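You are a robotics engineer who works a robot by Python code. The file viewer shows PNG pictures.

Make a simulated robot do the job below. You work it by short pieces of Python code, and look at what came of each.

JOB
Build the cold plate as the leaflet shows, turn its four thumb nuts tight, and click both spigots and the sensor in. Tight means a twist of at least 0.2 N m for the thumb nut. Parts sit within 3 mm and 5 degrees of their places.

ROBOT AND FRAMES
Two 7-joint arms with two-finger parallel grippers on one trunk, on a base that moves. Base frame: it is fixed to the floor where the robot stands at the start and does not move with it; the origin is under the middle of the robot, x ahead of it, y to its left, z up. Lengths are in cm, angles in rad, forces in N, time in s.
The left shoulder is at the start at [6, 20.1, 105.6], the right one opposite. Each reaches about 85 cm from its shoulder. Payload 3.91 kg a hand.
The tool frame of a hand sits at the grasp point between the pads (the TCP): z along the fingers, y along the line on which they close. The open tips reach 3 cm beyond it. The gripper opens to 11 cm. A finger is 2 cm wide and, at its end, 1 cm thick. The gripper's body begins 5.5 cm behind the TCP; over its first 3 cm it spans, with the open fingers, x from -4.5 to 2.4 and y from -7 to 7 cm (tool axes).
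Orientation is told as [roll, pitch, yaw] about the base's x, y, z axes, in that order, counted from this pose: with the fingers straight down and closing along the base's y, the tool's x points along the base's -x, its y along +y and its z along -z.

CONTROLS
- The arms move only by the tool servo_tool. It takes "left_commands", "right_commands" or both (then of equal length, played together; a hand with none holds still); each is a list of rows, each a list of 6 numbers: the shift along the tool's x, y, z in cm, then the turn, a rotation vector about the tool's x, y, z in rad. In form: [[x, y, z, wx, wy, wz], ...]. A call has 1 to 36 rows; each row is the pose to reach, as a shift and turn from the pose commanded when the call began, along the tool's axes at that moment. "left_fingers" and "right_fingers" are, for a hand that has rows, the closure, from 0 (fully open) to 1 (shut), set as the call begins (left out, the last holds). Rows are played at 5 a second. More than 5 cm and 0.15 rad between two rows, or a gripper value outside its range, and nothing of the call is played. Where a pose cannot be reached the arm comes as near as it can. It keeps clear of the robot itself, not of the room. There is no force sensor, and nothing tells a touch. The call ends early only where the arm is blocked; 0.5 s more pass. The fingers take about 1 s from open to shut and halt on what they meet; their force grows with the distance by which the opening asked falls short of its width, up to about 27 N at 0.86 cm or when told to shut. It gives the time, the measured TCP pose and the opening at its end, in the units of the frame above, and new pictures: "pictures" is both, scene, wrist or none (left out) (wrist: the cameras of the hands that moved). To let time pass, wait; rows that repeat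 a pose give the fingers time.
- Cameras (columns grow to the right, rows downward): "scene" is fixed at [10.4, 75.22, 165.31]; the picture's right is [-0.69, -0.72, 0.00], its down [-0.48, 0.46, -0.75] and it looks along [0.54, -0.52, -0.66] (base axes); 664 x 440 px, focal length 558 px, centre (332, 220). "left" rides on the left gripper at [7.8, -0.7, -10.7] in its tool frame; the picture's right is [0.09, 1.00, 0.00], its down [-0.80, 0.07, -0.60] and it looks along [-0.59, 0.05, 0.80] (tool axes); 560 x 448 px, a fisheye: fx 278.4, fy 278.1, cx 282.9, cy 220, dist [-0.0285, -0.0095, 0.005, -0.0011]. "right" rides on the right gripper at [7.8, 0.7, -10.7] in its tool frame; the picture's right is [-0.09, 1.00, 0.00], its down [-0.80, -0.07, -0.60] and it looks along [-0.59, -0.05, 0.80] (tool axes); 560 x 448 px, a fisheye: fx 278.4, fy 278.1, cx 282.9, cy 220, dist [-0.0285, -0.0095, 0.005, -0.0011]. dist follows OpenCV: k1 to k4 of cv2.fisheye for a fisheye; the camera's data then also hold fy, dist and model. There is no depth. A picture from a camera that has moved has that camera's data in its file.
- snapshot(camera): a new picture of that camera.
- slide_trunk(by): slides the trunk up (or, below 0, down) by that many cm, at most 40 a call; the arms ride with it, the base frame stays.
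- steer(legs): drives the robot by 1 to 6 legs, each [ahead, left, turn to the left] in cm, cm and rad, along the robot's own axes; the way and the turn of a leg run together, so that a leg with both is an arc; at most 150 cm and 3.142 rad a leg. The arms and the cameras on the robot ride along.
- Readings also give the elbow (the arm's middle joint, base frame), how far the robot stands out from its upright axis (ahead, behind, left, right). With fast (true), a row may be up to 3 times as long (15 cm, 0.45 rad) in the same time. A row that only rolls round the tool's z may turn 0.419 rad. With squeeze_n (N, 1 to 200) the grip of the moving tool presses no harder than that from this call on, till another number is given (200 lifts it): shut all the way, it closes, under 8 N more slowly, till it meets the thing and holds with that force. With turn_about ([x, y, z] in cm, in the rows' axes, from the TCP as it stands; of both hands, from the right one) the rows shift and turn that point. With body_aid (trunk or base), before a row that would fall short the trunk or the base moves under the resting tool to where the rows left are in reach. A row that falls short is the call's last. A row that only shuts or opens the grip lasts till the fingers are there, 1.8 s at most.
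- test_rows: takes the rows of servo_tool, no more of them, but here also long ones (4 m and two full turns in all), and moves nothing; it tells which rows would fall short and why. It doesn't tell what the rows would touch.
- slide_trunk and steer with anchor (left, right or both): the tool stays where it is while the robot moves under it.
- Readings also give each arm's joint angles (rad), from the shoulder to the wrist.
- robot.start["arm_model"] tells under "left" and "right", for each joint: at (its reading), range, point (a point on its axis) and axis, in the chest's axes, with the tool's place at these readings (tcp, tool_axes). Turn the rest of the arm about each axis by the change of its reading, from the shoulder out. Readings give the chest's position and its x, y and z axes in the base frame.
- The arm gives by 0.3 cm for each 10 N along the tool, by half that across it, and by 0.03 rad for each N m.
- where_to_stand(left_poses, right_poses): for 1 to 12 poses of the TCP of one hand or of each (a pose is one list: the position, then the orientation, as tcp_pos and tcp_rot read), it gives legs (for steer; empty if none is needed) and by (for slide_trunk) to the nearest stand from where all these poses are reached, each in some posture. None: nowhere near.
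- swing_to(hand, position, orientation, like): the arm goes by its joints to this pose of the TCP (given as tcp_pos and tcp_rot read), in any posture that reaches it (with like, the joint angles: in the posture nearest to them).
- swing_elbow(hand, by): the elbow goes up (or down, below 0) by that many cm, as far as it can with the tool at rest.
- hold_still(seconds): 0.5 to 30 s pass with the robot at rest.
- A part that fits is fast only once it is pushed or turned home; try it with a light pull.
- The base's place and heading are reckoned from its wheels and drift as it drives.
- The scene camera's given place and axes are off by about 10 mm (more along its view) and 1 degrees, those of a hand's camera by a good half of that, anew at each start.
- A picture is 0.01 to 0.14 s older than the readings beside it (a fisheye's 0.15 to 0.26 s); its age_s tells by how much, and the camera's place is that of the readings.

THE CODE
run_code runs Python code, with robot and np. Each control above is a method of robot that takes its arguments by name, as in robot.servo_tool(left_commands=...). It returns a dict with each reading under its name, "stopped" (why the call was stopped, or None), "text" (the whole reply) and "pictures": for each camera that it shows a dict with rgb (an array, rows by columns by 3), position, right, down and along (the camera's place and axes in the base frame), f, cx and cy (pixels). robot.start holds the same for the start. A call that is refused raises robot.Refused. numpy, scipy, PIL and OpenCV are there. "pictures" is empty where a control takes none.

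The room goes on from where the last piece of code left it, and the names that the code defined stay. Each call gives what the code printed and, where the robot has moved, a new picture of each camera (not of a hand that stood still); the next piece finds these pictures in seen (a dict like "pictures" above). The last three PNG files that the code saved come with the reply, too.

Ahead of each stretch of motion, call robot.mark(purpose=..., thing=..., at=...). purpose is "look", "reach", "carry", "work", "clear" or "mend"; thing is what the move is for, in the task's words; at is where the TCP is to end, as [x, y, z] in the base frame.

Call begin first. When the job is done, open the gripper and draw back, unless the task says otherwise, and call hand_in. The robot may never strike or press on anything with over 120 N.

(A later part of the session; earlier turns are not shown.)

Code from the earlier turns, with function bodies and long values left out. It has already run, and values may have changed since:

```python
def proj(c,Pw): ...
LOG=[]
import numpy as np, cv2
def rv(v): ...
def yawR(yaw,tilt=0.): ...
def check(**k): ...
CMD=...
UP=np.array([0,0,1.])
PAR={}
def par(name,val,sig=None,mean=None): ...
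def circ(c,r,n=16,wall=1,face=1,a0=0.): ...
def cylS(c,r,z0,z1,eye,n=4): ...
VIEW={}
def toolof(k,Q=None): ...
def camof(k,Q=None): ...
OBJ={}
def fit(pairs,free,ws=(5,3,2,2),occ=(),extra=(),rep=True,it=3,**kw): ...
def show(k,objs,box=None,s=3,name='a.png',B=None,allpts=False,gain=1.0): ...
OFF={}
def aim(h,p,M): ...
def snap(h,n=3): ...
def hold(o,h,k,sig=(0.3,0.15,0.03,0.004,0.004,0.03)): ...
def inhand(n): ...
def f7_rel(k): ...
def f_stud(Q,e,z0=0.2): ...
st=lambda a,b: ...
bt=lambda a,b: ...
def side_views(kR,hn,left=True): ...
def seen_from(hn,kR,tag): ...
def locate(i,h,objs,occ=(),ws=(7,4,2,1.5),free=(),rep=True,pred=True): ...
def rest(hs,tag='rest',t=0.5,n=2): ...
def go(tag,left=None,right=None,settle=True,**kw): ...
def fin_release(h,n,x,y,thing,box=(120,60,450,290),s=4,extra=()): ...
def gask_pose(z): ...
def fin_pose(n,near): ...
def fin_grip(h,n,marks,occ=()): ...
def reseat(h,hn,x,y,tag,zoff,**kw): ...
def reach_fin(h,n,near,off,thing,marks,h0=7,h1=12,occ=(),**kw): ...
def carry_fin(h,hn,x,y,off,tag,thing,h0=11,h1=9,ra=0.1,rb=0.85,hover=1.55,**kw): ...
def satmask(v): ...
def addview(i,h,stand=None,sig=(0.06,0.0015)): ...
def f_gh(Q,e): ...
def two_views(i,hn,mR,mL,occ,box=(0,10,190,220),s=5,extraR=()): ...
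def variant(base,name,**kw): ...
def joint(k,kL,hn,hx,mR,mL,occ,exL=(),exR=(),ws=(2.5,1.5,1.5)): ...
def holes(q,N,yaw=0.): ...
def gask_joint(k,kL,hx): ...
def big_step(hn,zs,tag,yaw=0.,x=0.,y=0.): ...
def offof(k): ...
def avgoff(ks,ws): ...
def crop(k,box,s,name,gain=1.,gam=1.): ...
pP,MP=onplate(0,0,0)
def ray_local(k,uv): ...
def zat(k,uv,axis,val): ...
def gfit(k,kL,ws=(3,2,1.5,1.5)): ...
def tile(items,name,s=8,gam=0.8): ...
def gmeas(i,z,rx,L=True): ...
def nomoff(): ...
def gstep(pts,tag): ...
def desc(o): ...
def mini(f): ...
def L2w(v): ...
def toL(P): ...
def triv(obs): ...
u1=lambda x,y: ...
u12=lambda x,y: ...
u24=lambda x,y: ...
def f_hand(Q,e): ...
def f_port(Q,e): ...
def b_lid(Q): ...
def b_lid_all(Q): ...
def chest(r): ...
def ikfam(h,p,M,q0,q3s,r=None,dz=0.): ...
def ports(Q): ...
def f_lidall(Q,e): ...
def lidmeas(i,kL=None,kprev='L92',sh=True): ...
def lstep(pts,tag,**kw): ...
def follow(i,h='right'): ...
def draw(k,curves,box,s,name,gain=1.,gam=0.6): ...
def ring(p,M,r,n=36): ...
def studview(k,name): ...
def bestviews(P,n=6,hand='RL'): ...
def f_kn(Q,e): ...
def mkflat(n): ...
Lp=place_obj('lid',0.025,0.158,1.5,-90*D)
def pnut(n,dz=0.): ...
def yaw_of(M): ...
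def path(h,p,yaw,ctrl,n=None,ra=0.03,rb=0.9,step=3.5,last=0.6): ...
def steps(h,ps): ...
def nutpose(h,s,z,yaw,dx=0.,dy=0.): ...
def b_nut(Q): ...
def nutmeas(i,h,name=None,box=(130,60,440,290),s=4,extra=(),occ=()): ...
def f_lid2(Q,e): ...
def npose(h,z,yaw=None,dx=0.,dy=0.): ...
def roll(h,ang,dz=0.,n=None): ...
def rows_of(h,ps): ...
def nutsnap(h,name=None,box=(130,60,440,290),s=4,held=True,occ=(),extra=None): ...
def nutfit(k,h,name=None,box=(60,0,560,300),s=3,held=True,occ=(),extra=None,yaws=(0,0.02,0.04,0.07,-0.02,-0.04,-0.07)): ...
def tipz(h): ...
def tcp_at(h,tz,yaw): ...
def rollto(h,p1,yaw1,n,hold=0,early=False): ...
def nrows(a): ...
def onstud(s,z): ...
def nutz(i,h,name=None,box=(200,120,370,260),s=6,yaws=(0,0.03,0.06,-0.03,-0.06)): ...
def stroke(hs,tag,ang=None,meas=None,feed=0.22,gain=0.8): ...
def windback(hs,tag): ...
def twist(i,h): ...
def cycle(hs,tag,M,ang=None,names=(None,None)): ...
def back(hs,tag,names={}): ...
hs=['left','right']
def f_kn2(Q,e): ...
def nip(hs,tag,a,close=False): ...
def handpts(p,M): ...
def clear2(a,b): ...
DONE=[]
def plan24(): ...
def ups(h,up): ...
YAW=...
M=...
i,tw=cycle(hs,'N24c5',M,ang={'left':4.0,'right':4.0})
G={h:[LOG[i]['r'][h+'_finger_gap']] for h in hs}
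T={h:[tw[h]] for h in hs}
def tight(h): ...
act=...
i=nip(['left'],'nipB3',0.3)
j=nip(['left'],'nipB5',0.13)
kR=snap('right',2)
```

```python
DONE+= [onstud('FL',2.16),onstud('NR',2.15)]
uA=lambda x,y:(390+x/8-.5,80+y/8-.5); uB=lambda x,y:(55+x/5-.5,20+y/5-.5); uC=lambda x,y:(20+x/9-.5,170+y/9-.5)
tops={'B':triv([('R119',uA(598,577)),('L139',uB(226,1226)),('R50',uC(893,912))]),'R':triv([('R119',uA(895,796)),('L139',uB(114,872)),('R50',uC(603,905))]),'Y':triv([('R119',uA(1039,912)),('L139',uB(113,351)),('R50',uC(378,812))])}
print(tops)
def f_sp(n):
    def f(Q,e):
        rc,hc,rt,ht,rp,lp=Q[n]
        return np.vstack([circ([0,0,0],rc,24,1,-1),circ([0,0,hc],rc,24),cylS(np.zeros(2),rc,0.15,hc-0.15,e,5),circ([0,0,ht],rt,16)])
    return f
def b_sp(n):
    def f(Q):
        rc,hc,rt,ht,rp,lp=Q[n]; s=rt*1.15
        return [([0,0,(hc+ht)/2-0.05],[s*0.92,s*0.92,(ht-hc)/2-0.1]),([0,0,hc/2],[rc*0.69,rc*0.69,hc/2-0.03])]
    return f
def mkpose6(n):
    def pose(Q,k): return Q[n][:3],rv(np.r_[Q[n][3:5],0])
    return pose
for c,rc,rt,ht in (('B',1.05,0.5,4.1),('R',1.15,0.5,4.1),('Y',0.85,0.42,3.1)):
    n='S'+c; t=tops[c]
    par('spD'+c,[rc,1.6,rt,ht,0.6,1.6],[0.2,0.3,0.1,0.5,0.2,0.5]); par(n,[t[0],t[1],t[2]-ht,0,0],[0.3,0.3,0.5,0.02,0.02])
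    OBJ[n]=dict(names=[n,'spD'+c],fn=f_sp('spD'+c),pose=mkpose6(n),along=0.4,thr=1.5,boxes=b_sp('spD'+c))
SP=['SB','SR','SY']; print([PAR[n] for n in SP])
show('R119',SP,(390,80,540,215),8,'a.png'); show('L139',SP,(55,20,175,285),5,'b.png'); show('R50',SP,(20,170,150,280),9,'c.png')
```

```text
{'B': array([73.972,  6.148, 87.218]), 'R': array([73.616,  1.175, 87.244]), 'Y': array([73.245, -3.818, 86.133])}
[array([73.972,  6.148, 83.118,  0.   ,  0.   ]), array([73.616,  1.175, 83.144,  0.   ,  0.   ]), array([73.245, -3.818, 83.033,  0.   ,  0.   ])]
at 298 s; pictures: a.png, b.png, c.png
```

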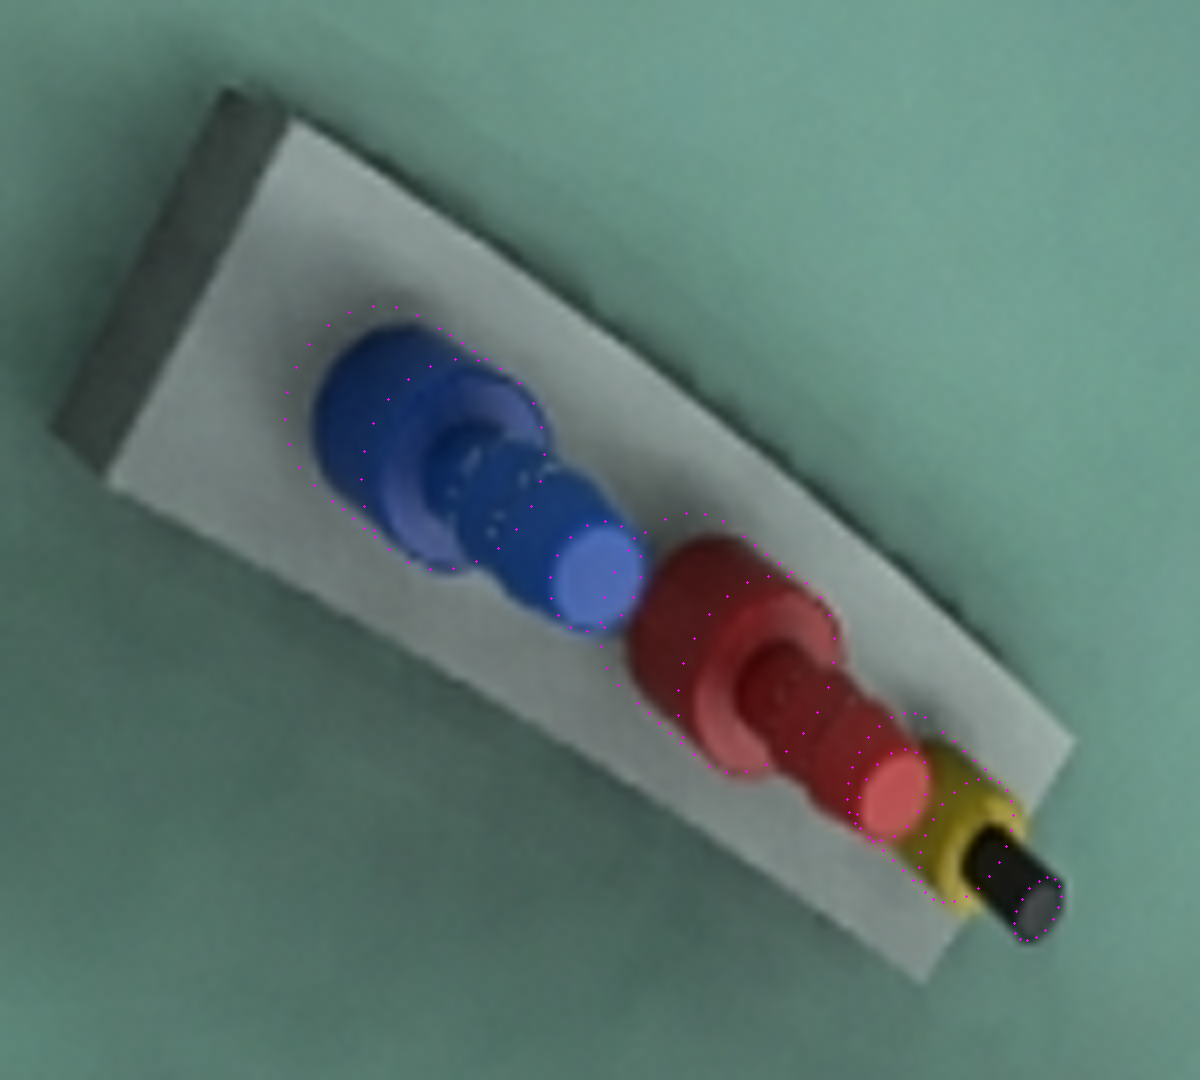

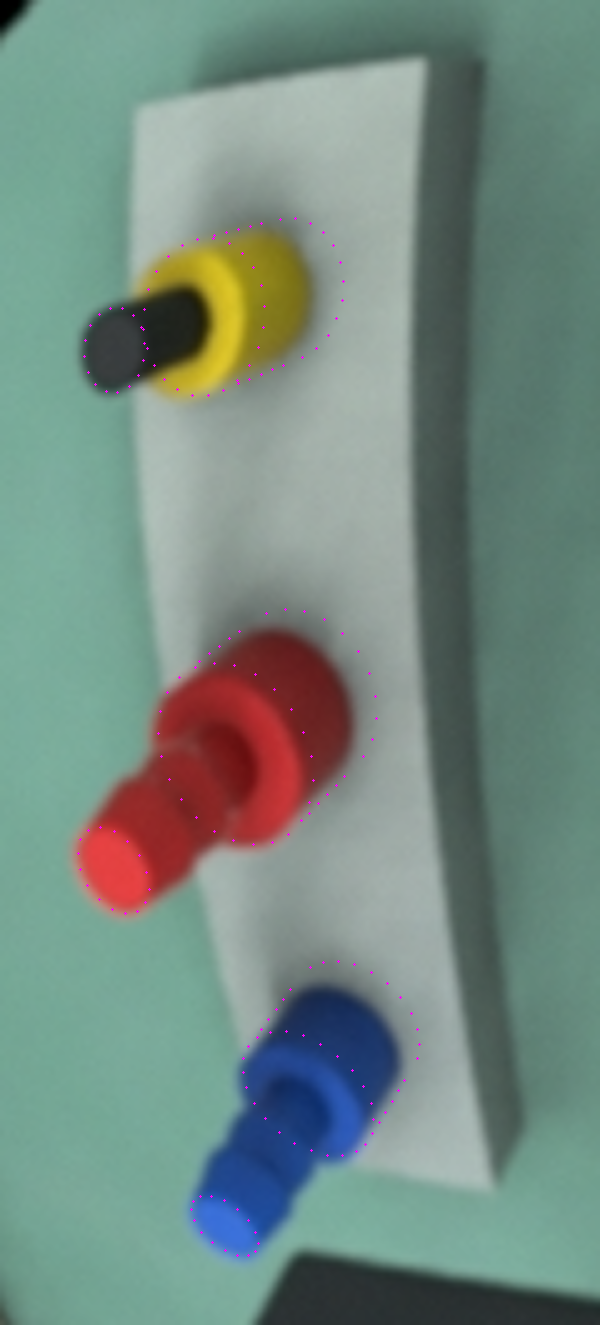

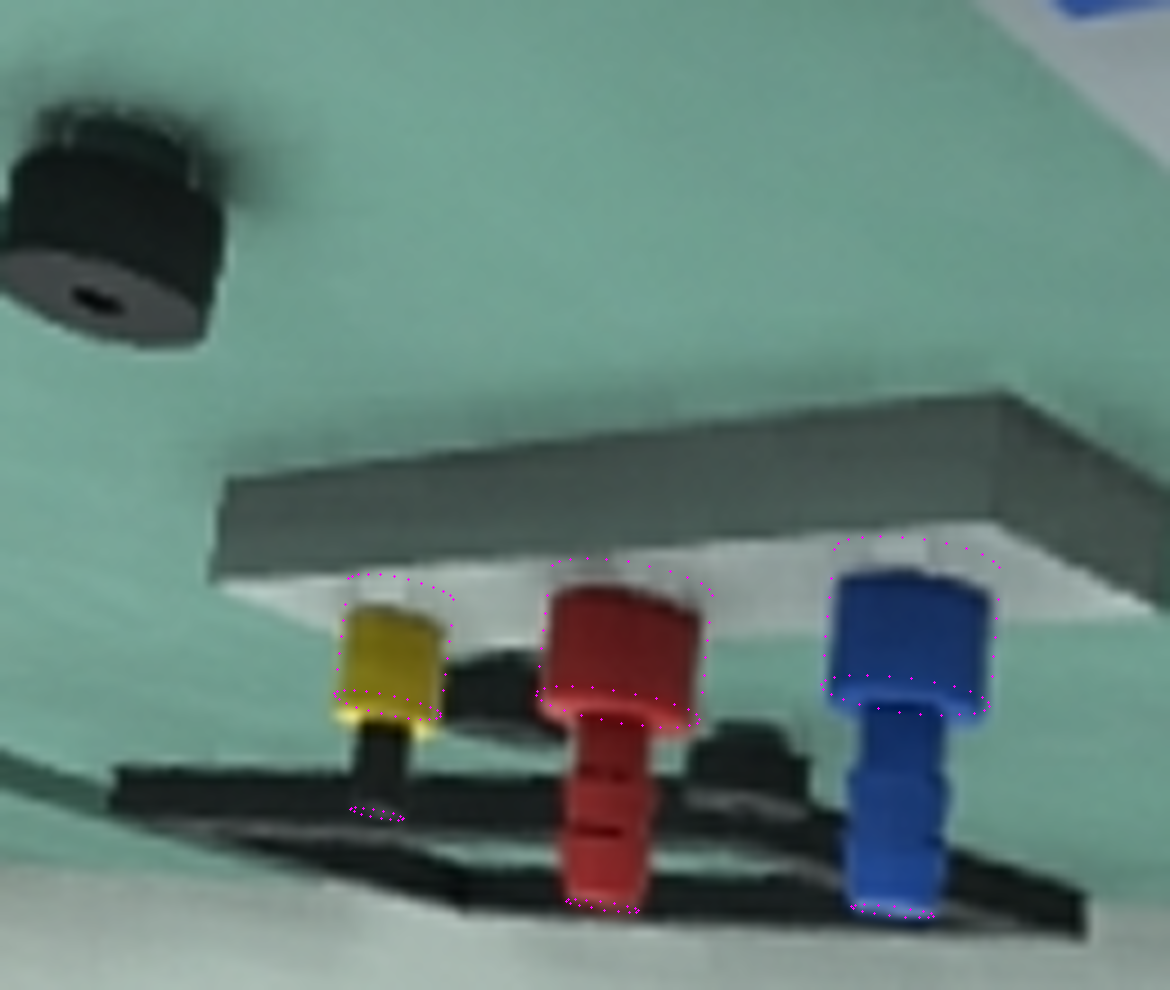

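```python
for c,rc,rt,ht in (('B',1.0,0.5,3.75),('R',1.1,0.5,3.75),('Y',0.8,0.4,2.65)):
    n='S'+c; t=tops[c]
    par('spD'+c,[rc,1.4,rt,ht,0.6,1.2],[0.2,0.3,0.1,0.5,0.2,0.5]); par(n,[t[0],t[1],83.47,0,0],[0.3,0.3,0.1,0.02,0.02])
vs=['R119','R120','R121','R122','R126','R128','R130','R132','R134','L139','L140','R50','R46','R51','R30','R31','R116','R118','R141','R142']
B,sd=fit([(k,o) for k in vs for o in SP],SP+['spDB','spDR','spDY'],ws=(2.5,2,1.5,1.5),occ=SP)
for c in 'BRY': print(c,PAR['S'+c],PAR['spD'+c])
show('R119',SP,(390,80,540,215),8,'a.png',B=B); show('L139',SP,(55,20,175,285),5,'b.png',B=B); show('R116',SP,(390,170,480,275),10,'c.png',B=B)
print(PAR['hold'],PAR['holdD'])
```

```text
R119 SB:57/0.19 SR:57/0.21 SY:47/0.37
R120 SB:57/0.17 SR:55/0.16 SY:46/0.37
R121 SB:56/0.23 SR:52/0.25 SY:45/0.25
R122 SB:56/0.17 SR:52/0.19 SY:45/0.23
R126 SB:56/0.15 SR:50/0.28 SY:45/0.18
R128 SB:56/0.21 SR:52/0.30 SY:45/0.18
R130 SB:55/0.17 SR:51/0.24 SY:44/0.19
R132 SB:54/0.18 SR:51/0.24 SY:45/0.26
R134 SB:56/0.17 SR:51/0.24 SY:42/0.18
L139 SB:55/0.39 SR:54/0.28 SY:55/0.21
L140 SB:54/0.35 SR:54/0.22 SY:53/0.34
R50 SB:56/0.60 SR:56/0.78 SY:54/0.83
R46 SB:56/0.57 SR:56/0.78 SY:54/0.48
R51 SB:56/0.58 SR:56/0.67 SY:55/0.45
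R30 SB:53/0.85 SR:56/0.87 SY:13/1.41
R31 SB:56/0.75 SR:56/0.80 SY:11/1.43
R116 SR:18/0.37 SY:56/0.58
R118 SR:13/0.29 SY:55/0.46
R141 SB:40/0.50 SR:40/0.40 SY:44/0.31
R142 SB:40/0.48 SR:40/0.43 SY:45/0.33
B [73.994  6.144 83.529 -0.003 -0.005] [0.999 1.423 0.472 3.731 0.6   1.2  ]
R [73.636  1.161 83.536 -0.002 -0.013] [1.095 1.45  0.494 3.74  0.6   1.2  ]
Y [73.267 -3.814 83.504  0.004 -0.002] [0.801 1.43  0.432 2.678 0.6   1.2  ]
[73.625  1.18  -0.072] [ 3.978 14.994  1.415]
at 298 s; pictures: a.png, b.png, c.png
```

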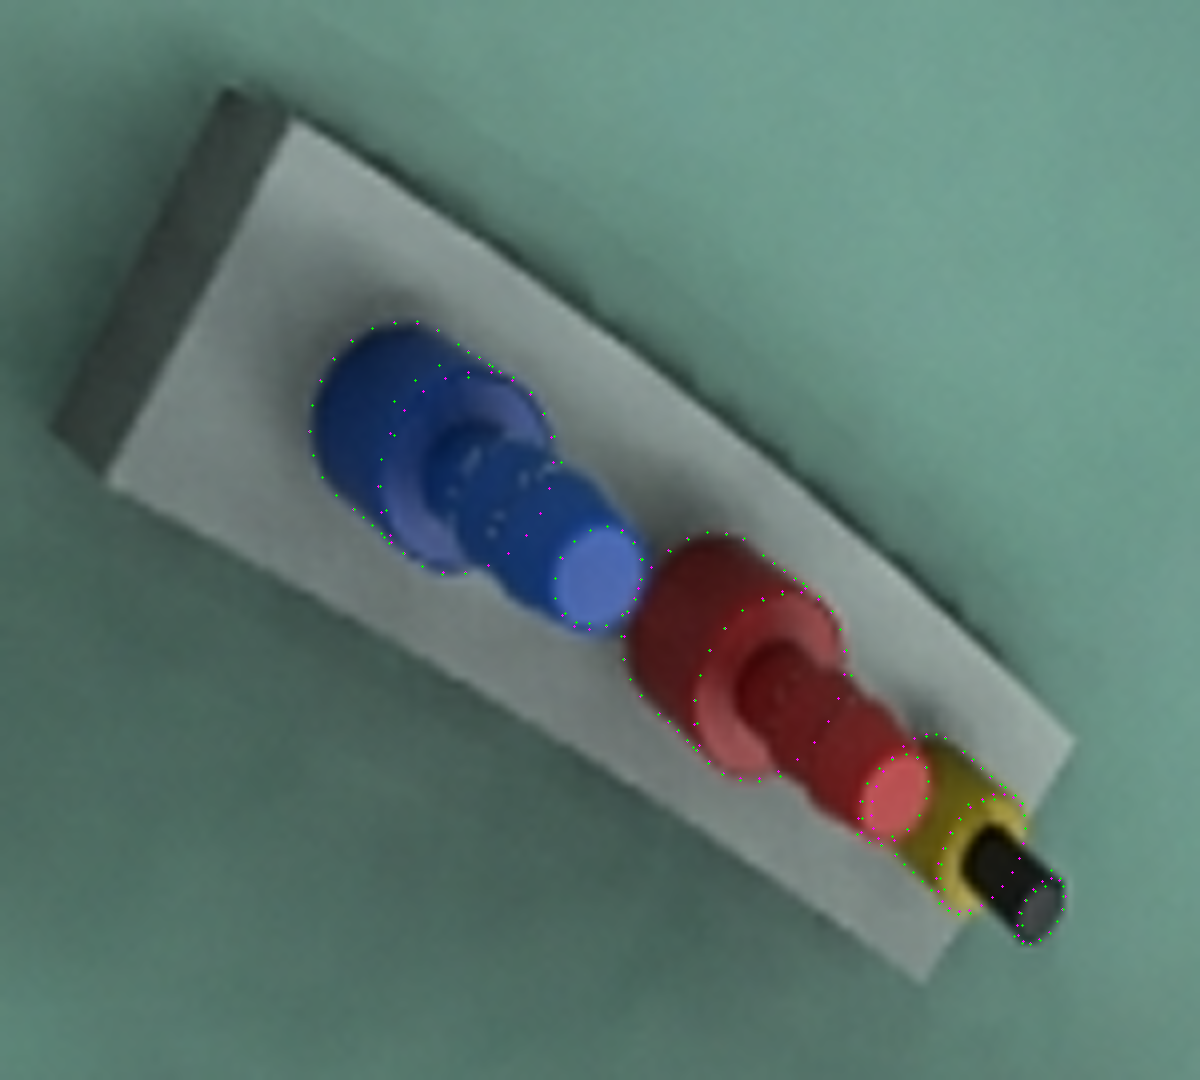

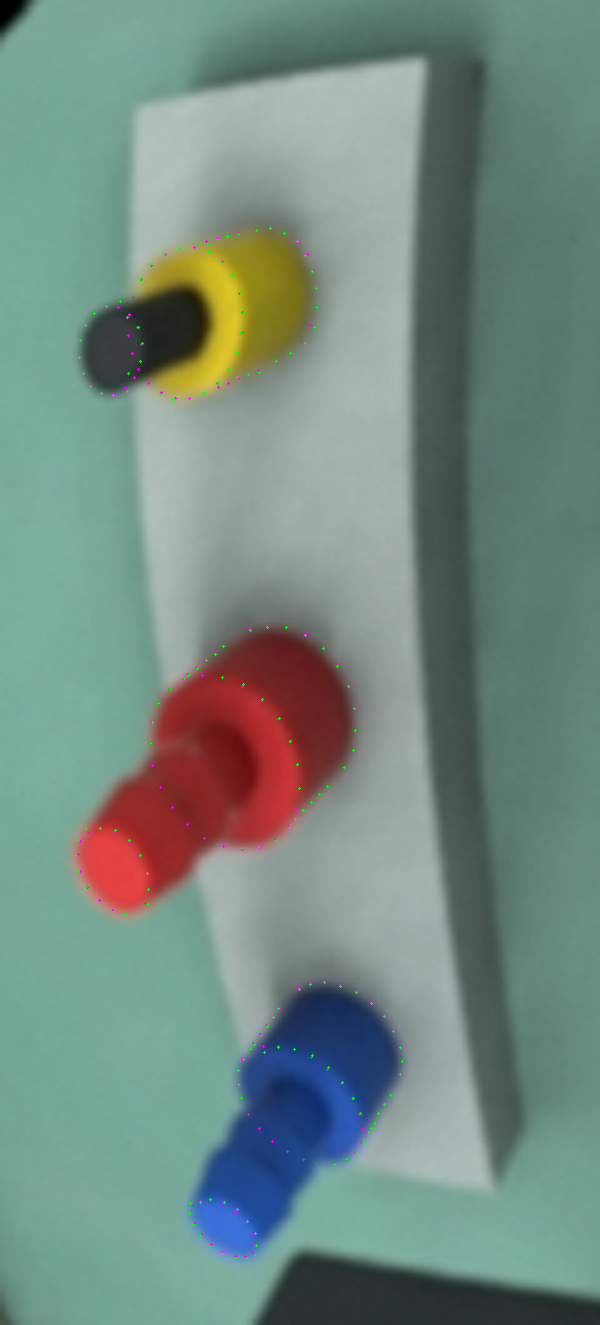

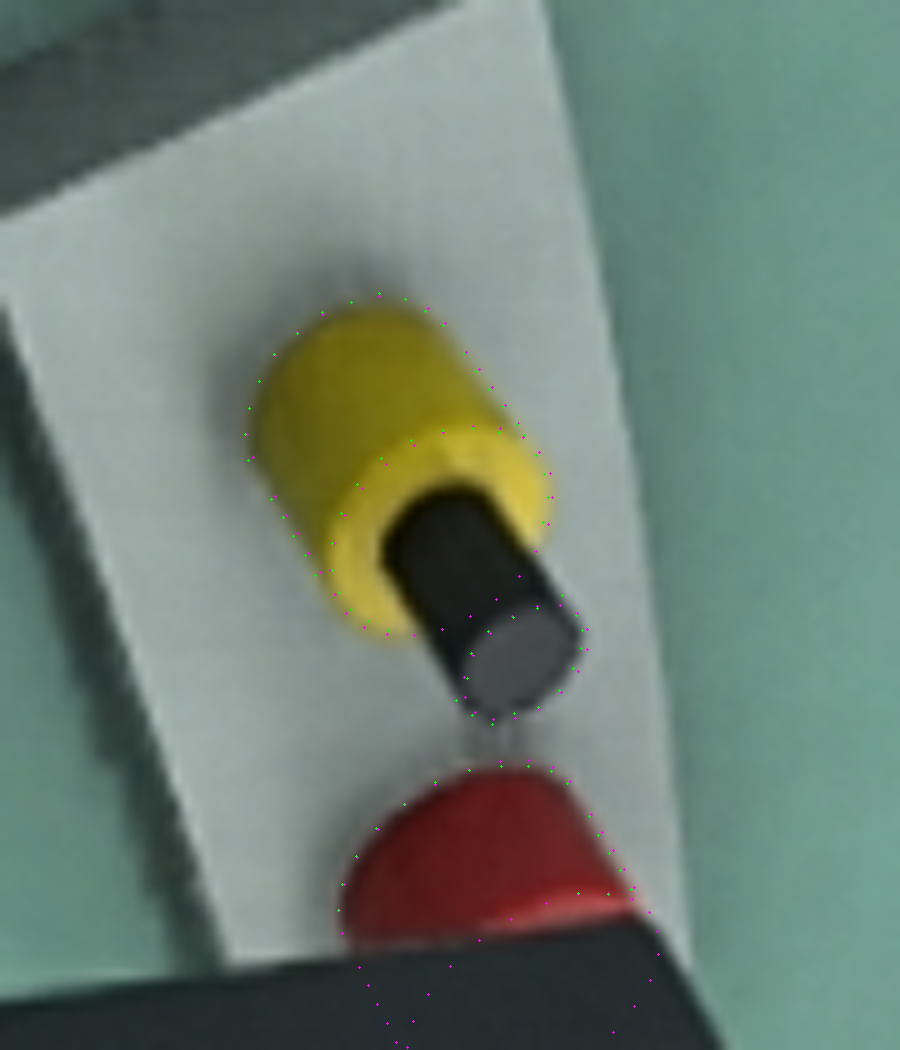

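```python
def vcam(h,p,M,kref):
    c=dict(camof(kref)); p0,M0=toolof(kref); T=M@M0.T
    c['position']=p+T@(c['position']-p0)
    for a in ('right','down','along'): c[a]=T@c[a]
    return c
PORT={'R':(4.805,8.897),'B':(-4.795,8.897),'Y':(3.205,-8.703)}
def portpos(c):
    p,M=OBJ[Lp]['pose'](PAR,None); x,y,ro,ri,h=ports(PAR)['RBY'.index(c)]; return p+M@np.array([x,y,h])
print({c:(portpos(c),MP.T@(portpos(c)-pP)) for c in 'RBY'})
for xy in ((66,55),(70,55),(62,56),(74,52)):
  for yaw in (-2.1,-1.6,-1.1,-0.6,0):
    for z in (93,97):
        c=vcam('left',np.array([*xy,z],float),yawR(yaw),'L159')
        uv=np.array(proj(c,np.array([portpos(a)+UP for a in 'RBY']))).reshape(3,-1)[:,:2]
        print(xy,yaw,z,uv.round().tolist())
```

```text
{'R': (array([67.042, 37.183, 86.129]), array([4.806, 8.896, 2.824])), 'B': (array([57.468, 37.89 , 86.124]), array([-4.795,  8.898,  2.819])), 'Y': (array([64.151, 19.748, 86.137]), array([ 3.204, -8.704,  2.832]))}
(66, 55) -2.1 93 [[362.0, 315.0], [277.0, 333.0], [365.0, 373.0]]
(66, 55) -2.1 97 [[355.0, 287.0], [278.0, 306.0], [362.0, 352.0]]
(66, 55) -1.6 93 [[281.0, 328.0], [194.0, 317.0], [255.0, 381.0]]
(66, 55) -1.6 97 [[281.0, 300.0], [201.0, 290.0], [257.0, 360.0]]
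(66, 55) -1.1 93 [[200.0, 313.0], [120.0, 271.0], [148.0, 354.0]]
(66, 55) -1.1 97 [[207.0, 285.0], [134.0, 245.0], [154.0, 333.0]]
(66, 55) -0.6 93 [[129.0, 269.0], [67.0, 194.0], [53.0, 289.0]]
(66, 55) -0.6 97 [[143.0, 243.0], [89.0, 173.0], [65.0, 269.0]]
(66, 55) 0 93 [[71.0, 178.0], [61.0, 66.0], [-20.0, 157.0]]
(66, 55) 0 97 [[95.0, 159.0], [90.0, 59.0], [1.0, 142.0]]
(70, 55) -2.1 93 [[326.0, 325.0], [247.0, 339.0], [341.0, 378.0]]
(70, 55) -2.1 97 [[323.0, 297.0], [249.0, 313.0], [339.0, 358.0]]
(70, 55) -1.6 93 [[244.0, 325.0], [161.0, 312.0], [231.0, 379.0]]
(70, 55) -1.6 97 [[247.0, 297.0], [170.0, 286.0], [233.0, 358.0]]
(70, 55) -1.1 93 [[166.0, 298.0], [88.0, 253.0], [124.0, 343.0]]
(70, 55) -1.1 97 [[176.0, 271.0], [105.0, 229.0], [132.0, 323.0]]
(70, 55) -0.6 93 [[101.0, 241.0], [43.0, 161.0], [34.0, 269.0]]
(70, 55) -0.6 97 [[119.0, 217.0], [68.0, 143.0], [48.0, 250.0]]
(70, 55) 0 93 [[62.0, 134.0], [62.0, 17.0], [-26.0, 125.0]]
(70, 55) 0 97 [[88.0, 119.0], [92.0, 16.0], [-4.0, 113.0]]
(62, 56) -2.1 93 [[398.0, 308.0], [314.0, 330.0], [390.0, 368.0]]
(62, 56) -2.1 97 [[389.0, 281.0], [312.0, 302.0], [386.0, 347.0]]
(62, 56) -1.6 93 [[316.0, 333.0], [230.0, 325.0], [280.0, 384.0]]
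(62, 56) -1.6 97 [[313.0, 306.0], [234.0, 298.0], [280.0, 364.0]]
(62, 56) -1.1 93 [[230.0, 329.0], [152.0, 293.0], [170.0, 365.0]]
(62, 56) -1.1 97 [[234.0, 302.0], [163.0, 266.0], [175.0, 345.0]]
(62, 56) -0.6 93 [[150.0, 296.0], [89.0, 230.0], [70.0, 308.0]]
(62, 56) -0.6 97 [[161.0, 270.0], [108.0, 207.0], [81.0, 288.0]]
(62, 56) 0 93 [[75.0, 216.0], [57.0, 116.0], [-14.0, 186.0]]
(62, 56) 0 97 [[95.0, 194.0], [84.0, 103.0], [4.0, 170.0]]
(74, 52) -2.1 93 [[281.0, 320.0], [205.0, 332.0], [312.0, 378.0]]
(74, 52) -2.1 97 [[282.0, 292.0], [210.0, 306.0], [310.0, 356.0]]
(74, 52) -1.6 93 [[205.0, 306.0], [123.0, 290.0], [203.0, 369.0]]
(74, 52) -1.6 97 [[212.0, 278.0], [135.0, 265.0], [207.0, 348.0]]
(74, 52) -1.1 93 [[137.0, 265.0], [60.0, 215.0], [102.0, 324.0]]
(74, 52) -1.1 97 [[151.0, 238.0], [80.0, 193.0], [111.0, 304.0]]
(74, 52) -0.6 93 [[88.0, 195.0], [35.0, 107.0], [20.0, 241.0]]
(74, 52) -0.6 97 [[110.0, 174.0], [63.0, 95.0], [36.0, 222.0]]
(74, 52) 0 93 [[82.0, 81.0], [98.0, -41.0], [-21.0, 88.0]]
(74, 52) 0 97 [[111.0, 72.0], [125.0, -33.0], [3.0, 77.0]]
at 298 s; pictures: none, as the robot has not moved
```

```python
def pspig(c,dz=0.): return PAR['S'+c][:3]+UP*(0.25+2.987+dz)
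sav={h:CMD[h] for h in CMD}
for h in hs: CMD[h]=(CMD[h][0]+UP*2.6,CMD[h][1])
OFF['right']=(np.array([-0.08,-0.05,0.05]),np.eye(3)); OFF['left']=(np.array([-0.05,0.0,0.0]),np.eye(3))
yR,yL=1.2,-1.1; PARK=np.array([75,54,97.])
def planY():
    pr=path('right',pspig('Y',0.4),yR,lambda a,b:[a+UP*2,(a+b)/2*[1,1,0]+[0,0,96],b+UP*11+[-1,1,0],b+UP*7,b+UP*3],n=16,rb=0.8)
    pl_=path('left',PARK,yL,lambda a,b:[a+UP*3,(a+b)/2+UP*2],n=11,last=0)
    return pl_+[pl_[-1]]*(len(pr)-len(pl_)),pr
pl_,pr=planY()
print(len(pr),steps('right',pr),steps('left',pl_),clear2(pl_,pr),'at red',clear2([pl_[-1]],[(portpos('R')+UP*5,yawR(1.0))]))
for a,b in zip(pr,pl_): print(a[0].round(1),round(yaw_of(a[1]),2),b[0].round(1),round(yaw_of(b[1]),2))
upR,upL=CMD['right'],CMD['left']; CMD.update(sav)
t=check(left=[upL]+pl_,right=[upR]+pr); print(t)
```

```text
17 (np.float64(2.8274413880376215), np.float64(0.13141454370584665)) (np.float64(2.0118914555482093), np.float64(0.11475370560105613)) 14.218419078623352 at red 5.747360443954747
[55.  16.4 92.7] -0.26 [70.  40.3 93.5] -2.05
[56.5 14.7 93.4] -0.17 [70.4 41.5 94.3] -1.96
[57.9 13.2 93.9] -0.06 [70.9 42.7 94.9] -1.86
[59.2 11.8 94.3] 0.05 [71.3 43.9 95.3] -1.75
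[60.4 10.4 94.6] 0.18 [71.8 45.2 95.7] -1.64
[61.7  9.  94.9] 0.3 [72.2 46.4 95.9] -1.53
[62.9  7.6 95.1] 0.43 [72.7 47.7 96.2] -1.41
[64.2  6.3 95.3] 0.56 [73.2 49.  96.4] -1.3
[65.5  4.8 95.4] 0.7 [73.7 50.4 96.6] -1.2
[66.9  3.3 95.4] 0.83 [74.4 52.1 96.8] -1.11
[68.3  1.8 95.3] 0.95 [75. 54. 97.] -1.1
[69.9  0.  94.9] 1.07 [75. 54. 97.] -1.1
[71.6 -1.9 93.8] 1.18 [75. 54. 97.] -1.1
[72.9 -3.3 91.8] 1.2 [75. 54. 97.] -1.1
[73.3 -3.7 89.3] 1.2 [75. 54. 97.] -1.1
[73.3 -3.8 87.7] 1.2 [75. 54. 97.] -1.1
[73.3 -3.8 87.1] 1.2 [75. 54. 97.] -1.1
every row is in reach
at 298 s; pictures: scene
```

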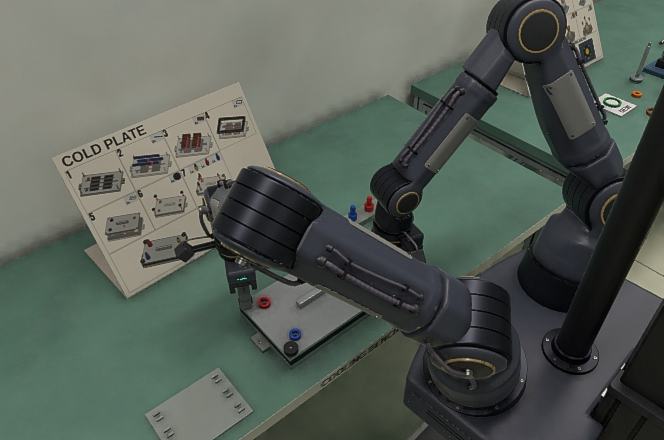

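```python
robot.mark(purpose='clear',thing='thumb nuts, now tight',at=[float(v) for v in upR[0]])
i=go('N24rel',left=ups('left',2.6),right=ups('right',2.6),lf=3.7,rf=3.4,settle=False,pics='wrist')
if min(LOG[i]['r'][h+'_finger_gap'] for h in hs)>3.1:
    pl_,pr=planY()
    robot.mark(purpose='reach',thing='sensor',at=[float(v) for v in pspig('Y')])
    i=go('Ydown',left=pl_,right=pr); YAW={'left':yL,'right':yR}
    kR,B,sd=locate(i,'right',['hold']+SP,occ=SP,ws=(6,4,2,1.5)); show(kR,['hold']+SP,(150,60,420,290),4,'a.png',B=B)
    print(toolof(kR)[0]-pspig('Y'))
    kP,B,sd=locate(i,'left',[Lp,'rack']+DONE,occ=[Lp]+[a+'o' for a in DONE],ws=(6,4,2,1.5)); show(kP,[Lp,'rack']+DONE,(0,0,400,300),3,'b.png',B=B)
```

```text
161 N24rel left n 5 tcp [69.63 39.61 91.8 ] rot [ 0.001 -0.002 -2.112] err [-0.067  0.064 -0.057] [-0.001 -0.001 -0.   ] gap 3.7 q [0.621, 0.565, 0.595, 1.756, -0.791, 1.023, -1.754] zc 105.65
161 N24rel right n 5 tcp [53.65 17.83 91.66] rot [ 0.001  0.001 -0.297] err [-0.149  0.129  0.17 ] [0.001 0.001 0.004] gap 3.36 q [-0.833, 0.768, 0.08, 1.911, -0.389, 0.78, 1.52] zc 105.65
162 Ydown left n 18 tcp [74.94 54.15 97.16] rot [-0.004 -0.001 -1.101] err [-0.11  0.15  0.16] [-0.003  0.003 -0.001] gap 3.7 q [0.641, 0.611, 0.401, 1.253, -0.588, 1.255, -1.255] zc 105.55
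162 Ydown right n 18 tcp [73.13 -3.86 87.12] rot [0.001 0.002 1.201] err [-0.217 -0.096  0.029] [-0.002  0.002  0.001] gap 3.36 q [0.031, 0.803, 0.281, 1.681, -0.731, 0.89, -0.492] zc 105.55
R162 hold:13/0.18 SR:24/0.31 SY:54/0.36
R162 true- cam [-0.12  0.05 -0.08] [-0.2 -0.3  2. ] | read [-0.03 -0.   -0.03] [ 1.6 -1.3  1.5] | cmd [-0.25 -0.1   0.  ] [0.1 0.4 2.5]
[-0.17  -0.049  0.352]
L162 lidp:121/0.18 rack:30/0.10 KFL:33/0.52 KNR:2/1.30
L162 true- cam [-0.01 -0.01  0.11] [ 0.9 -0.8  0.9] | read [-0.02 -0.01  0.05] [-0.3 -2.  -0.8] | cmd [-0.13  0.14  0.21] [-3.   1.2 -1.8]
at 304 s; pictures: scene, right, left, a.png, b.png
```

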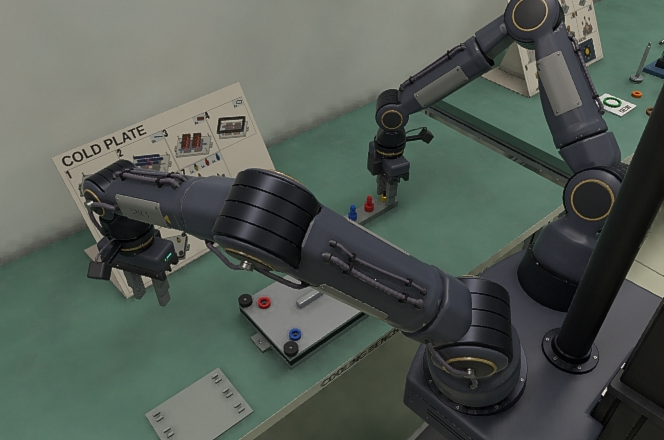

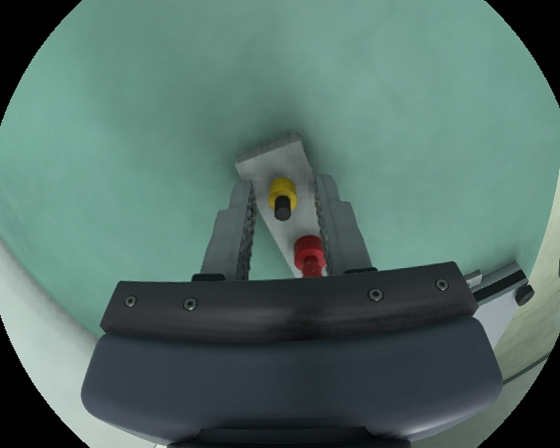

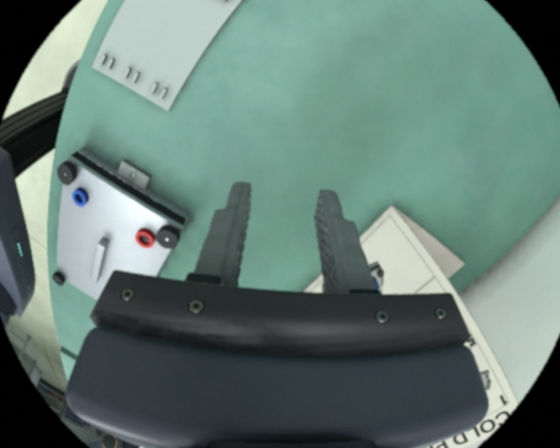

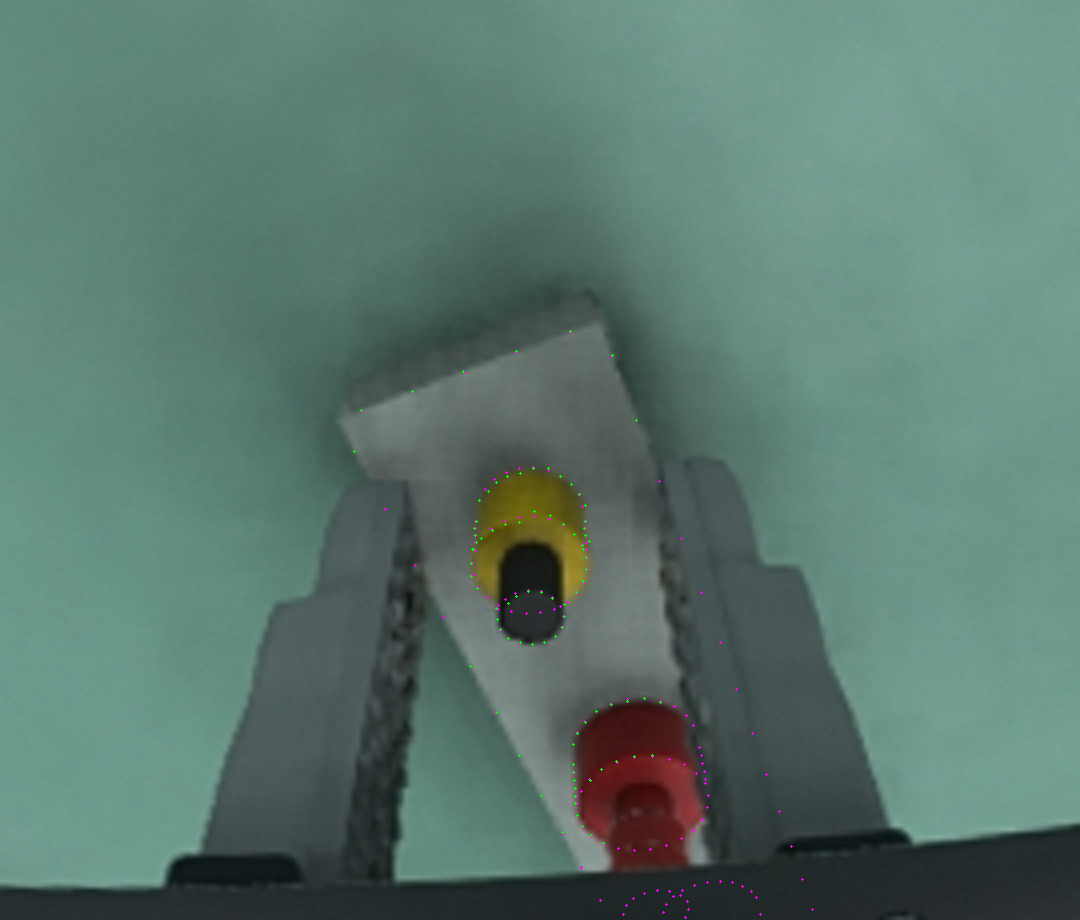

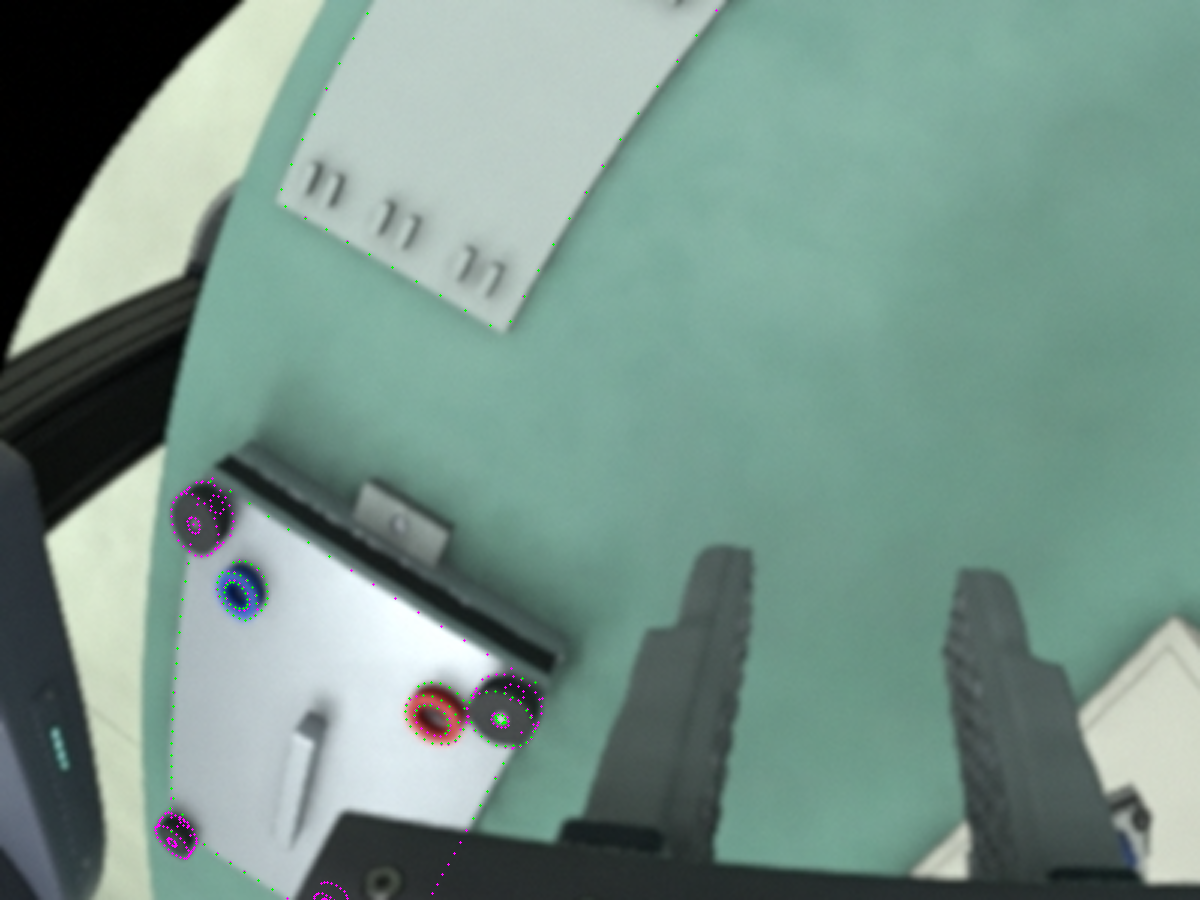

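```python
def grip_sp(c,yaw):
    o=OFF['right']; OFF['right']=(o[0]*0.85+np.array([-0.1,0,0.05])*0.15,o[1])
    a=aim('right',pspig(c),yawR(yaw))
    i=go(c+'grip',right=[a]*4,rf=0,pics='wrist'); n='S'+c
    k,B,sd=locate(i,'right',['hold']+SP,occ=SP,ws=(4,2,1.5),free=[n])
    hn=hold(n,'right',k,sig=(0.1,0.05,0.02,0.02,0.03,0.001)); print('inhand',PAR[hn],'tool-target',toolof(k)[0]-pspig(c))
    SP.remove(n)
    robot.mark(purpose='carry',thing={'Y':'sensor','R':'red spigot','B':'blue spigot'}[c]+' to its port',at=[float(v) for v in portpos(c)+UP*3.25])
    p0,M0=CMD['right']; i=go(c+'lift',right=[(p0+UP*0.7,M0),(p0+UP*1.7,M0),(p0+UP*2.8,M0)],pics='wrist')
    k,B,sd=locate(i,'right',['hold']+SP,occ=SP+[hn],ws=(4,2,1.5))
    Bh,sh=fit([(k,hn)],[hn],ws=(3,2,1.5)); print('inhand',PAR[hn],sh[hn])
    show(k,[hn],(245,140,325,240),10,'a.png',B=Bh); crop(k,(245,140,325,240),10,'b.png',1.5,0.55)
    return hn,k
hY,k=grip_sp('Y',yR)
```

```text
163 Ygrip right n 5 tcp [73.28 -3.72 86.69] rot [0.002 0.002 1.201] err [-0.215  0.01  -0.043] [-0.001  0.003  0.003] gap 1.46 q [0.028, 0.817, 0.278, 1.67, -0.735, 0.888, -0.49] zc 105.55
R163 hold:11/0.13 SR:11/0.25 SY:26/0.31
R163 true- cam [-0.11 -0.02  0.02] [-0.2  0.1 -0.7] | read [ 0.07 -0.03 -0.03] [-0.2 -0.3  1.6] | cmd [-0.15 -0.02 -0.07] [-1.3  2.5  5.1]
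inhand [-0.081 -0.017  3.245  0.     0.     0.   ] tool-target [-0.037 -0.065  0.008]
164 Ylift right n 4 tcp [73.24 -3.81 89.59] rot [0.001 0.002 1.201] err [-0.255 -0.08   0.057] [-0.001  0.002  0.003] gap 1.46 q [0.024, 0.759, 0.302, 1.662, -0.698, 0.951, -0.518] zc 105.55
R164 hold:16/0.16 SR:8/0.41
R164 true- cam [ 0.05 -0.07 -0.26] [-0.9 -0.4  1.1] | read [ 0.12 -0.06 -0.16] [-0.6 -0.   1.9] | cmd [-0.14 -0.14 -0.1 ] [-2.1  1.8  5.4]
R164 SYh:25/0.33
inhand [-0.061 -0.039  3.247  0.009  0.008  0.   ] [0.017 0.023 0.019 0.009 0.007 0.001]
at 306 s; pictures: scene, right, a.png, b.png
```

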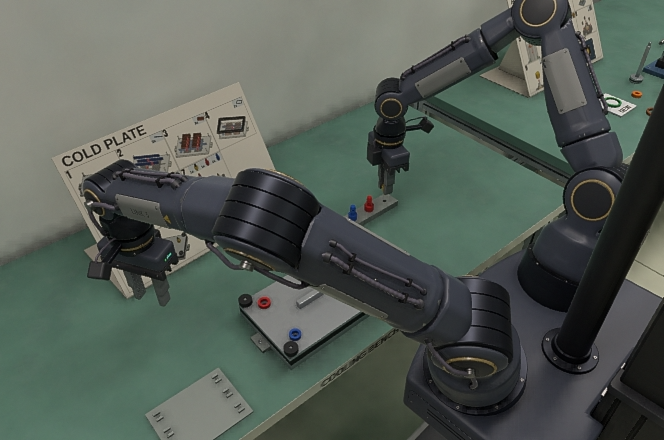

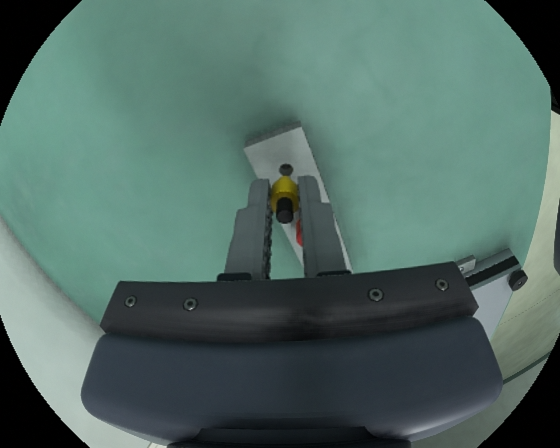

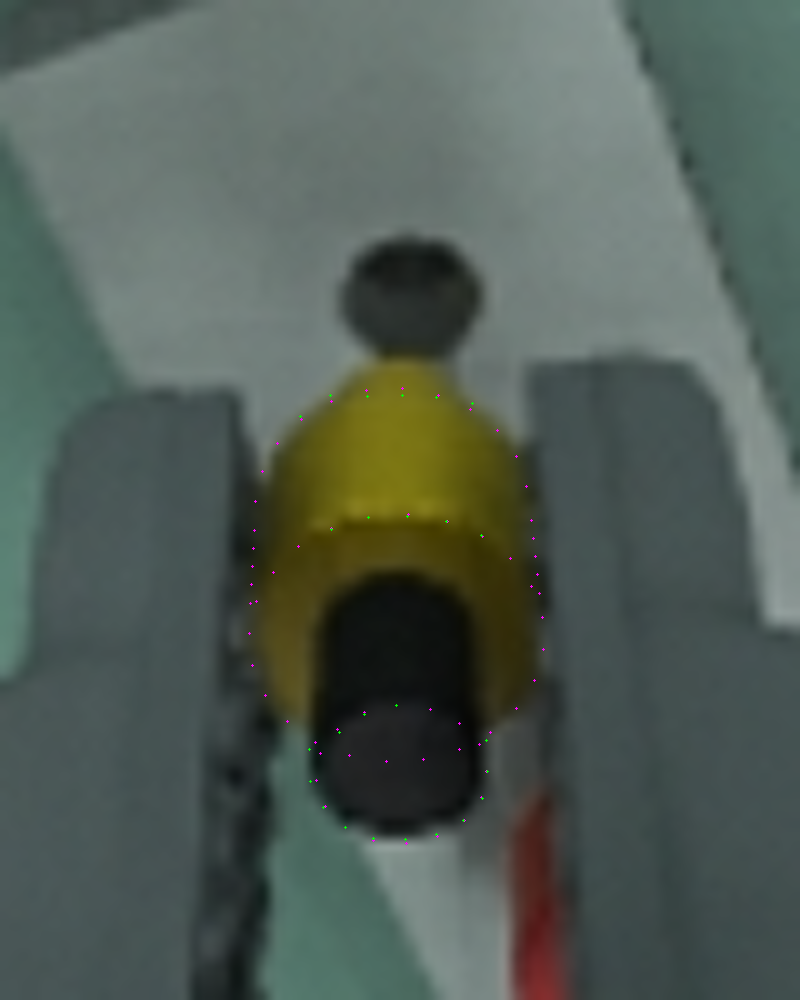

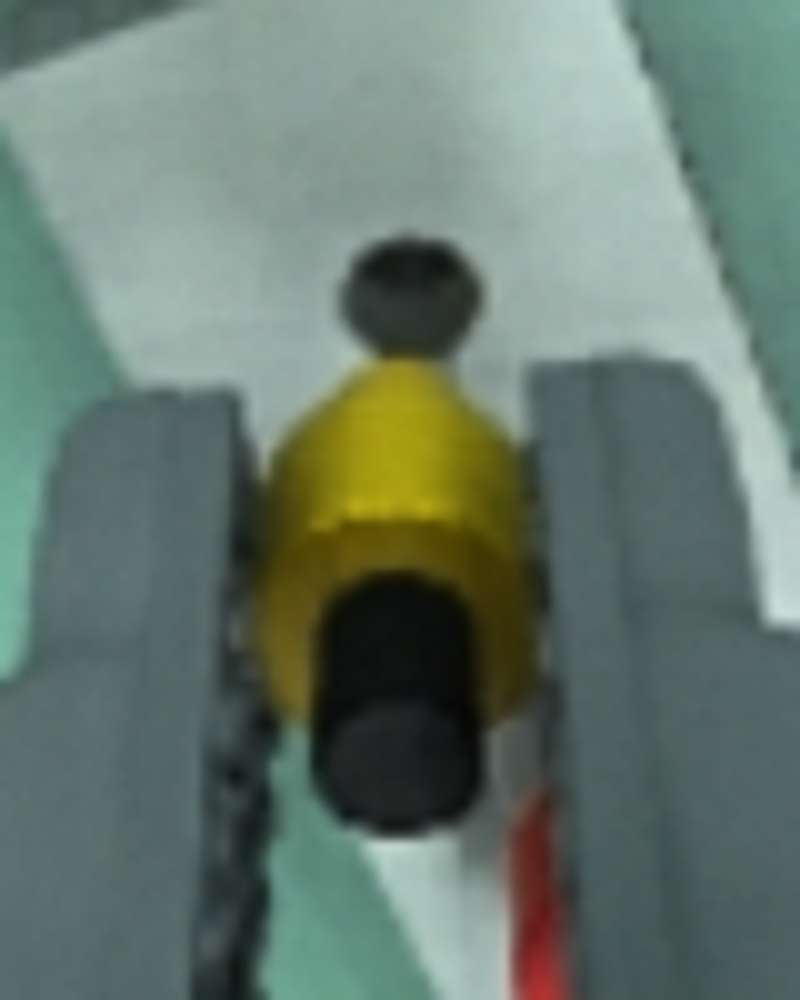

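```python
OD=[a+'o' for a in DONE]; PL=[]
def sppose(hn,c,z,yaw,dx=0.,dy=0.):
    """TCP pose that puts the held part upright with its collar's underside z above the port's top"""
    t,N=inhand(hn); ax=N[:,2]; M=yawR(yaw); a=M@ax; w=np.cross(a,UP); M=rv(w)@M
    return portpos(c)+UP*z+MP@np.array([dx,dy,0])-M@t, M
def spmeas(i,hn,c,name='a.png',box=(215,120,355,250),s=7,inh=True):
    ob=variant(hn,hn+'o',boxes=lambda Q:[([0,0,0.1],[Q['spD'+c][0]*0.95]*2+[1.4])]+OBJ[hn]['boxes'](Q))
    k,B,sd=locate(i,'right',[Lp,'hold']+DONE+PL,occ=[Lp,ob]+OD+PL+SP,ws=(6,4,2,1.5,1.5))
    Bh=[]
    if inh: Bh,sh=fit([(k,hn)],[hn],ws=(3,2,1.5))
    q,N=OBJ[hn]['pose'](PAR,k); d=MP.T@(q-portpos(c)); tip=MP.T@(q-N[:,2]*1.3-portpos(c))
    print(c,'collar',d,'plug tip',tip,'axis',MP.T@N[:,2],'inhand',PAR[hn])
    if name: show(k,[Lp,hn]+DONE,box,s,name,B=B+Bh)
    return k,d
def carry_sp(hn,c,yaw,n=None,z=2.0):
    OFF['right']=(np.array([-0.12,0.05,0.05]),np.eye(3))
    p,M=sppose(hn,c,z,yaw)
    ps=path('right',p,yaw,lambda a,b:[a+UP*6,a+UP*8+(b-a)*[0.15,0.15,0],b+UP*5+(a-b)*[0.15,0.15,0],b+UP*3],ra=0.15,rb=0.9,step=3.0,n=n)
    return ps
ps=carry_sp(hY,'Y',1.5)
for p,M in ps: print(p.round(1),round(yaw_of(M),2))
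t=check(right=ps); print(t)
if 'every row' in str(t):
    i=go('Ycarry',right=ps); YAW['right']=1.5
    k,d=spmeas(i,hY,'Y')
```

```text
[73.4 -3.5 91.5] 1.2
[73.  -2.5 93.4] 1.2
[72.2 -0.5 94.8] 1.22
[71.3  1.9 95.5] 1.25
[70.3  4.5 95.8] 1.29
[69.2  7.2 95.9] 1.34
[68.1  9.8 95.8] 1.38
[67.1 12.5 95.5] 1.43
[66.1 14.9 95. ] 1.46
[65.2 17.2 94.2] 1.49
[64.5 18.9 93.1] 1.5
[64.4 19.4 91.9] 1.5
[64.3 19.6 91.3] 1.5
every row is in reach
165 Ycarry right n 14 tcp [63.98 19.82 91.17] rot [-0.006 -0.001  1.497] err [-0.284  0.171 -0.165] [ 0.001 -0.006 -0.003] gap 1.46 q [-0.466, 0.97, 0.408, 1.574, -0.709, 1.028, -0.253] zc 105.4
R165 lidp:41/0.38 hold:11/0.44 KFR:35/0.37 KNR:36/0.32
R165 true- cam [-0.02 -0.03 -0.13] [-1.4 -1.8  0.3] | read [ 0.02 -0.05 -0.1 ] [ 0.4 -0.6 -0.4] | cmd [-0.26  0.13 -0.26] [ 1.  -6.6 -3.4]
R165 SYh:25/0.24
Y collar [-0.11   0.051  1.689] plug tip [-0.1    0.044  0.389] axis [-0.008  0.005  1.   ] inhand [-0.03  -0.022  3.248 -0.001  0.019  0.   ]
at 309 s; pictures: scene, right, a.png
```

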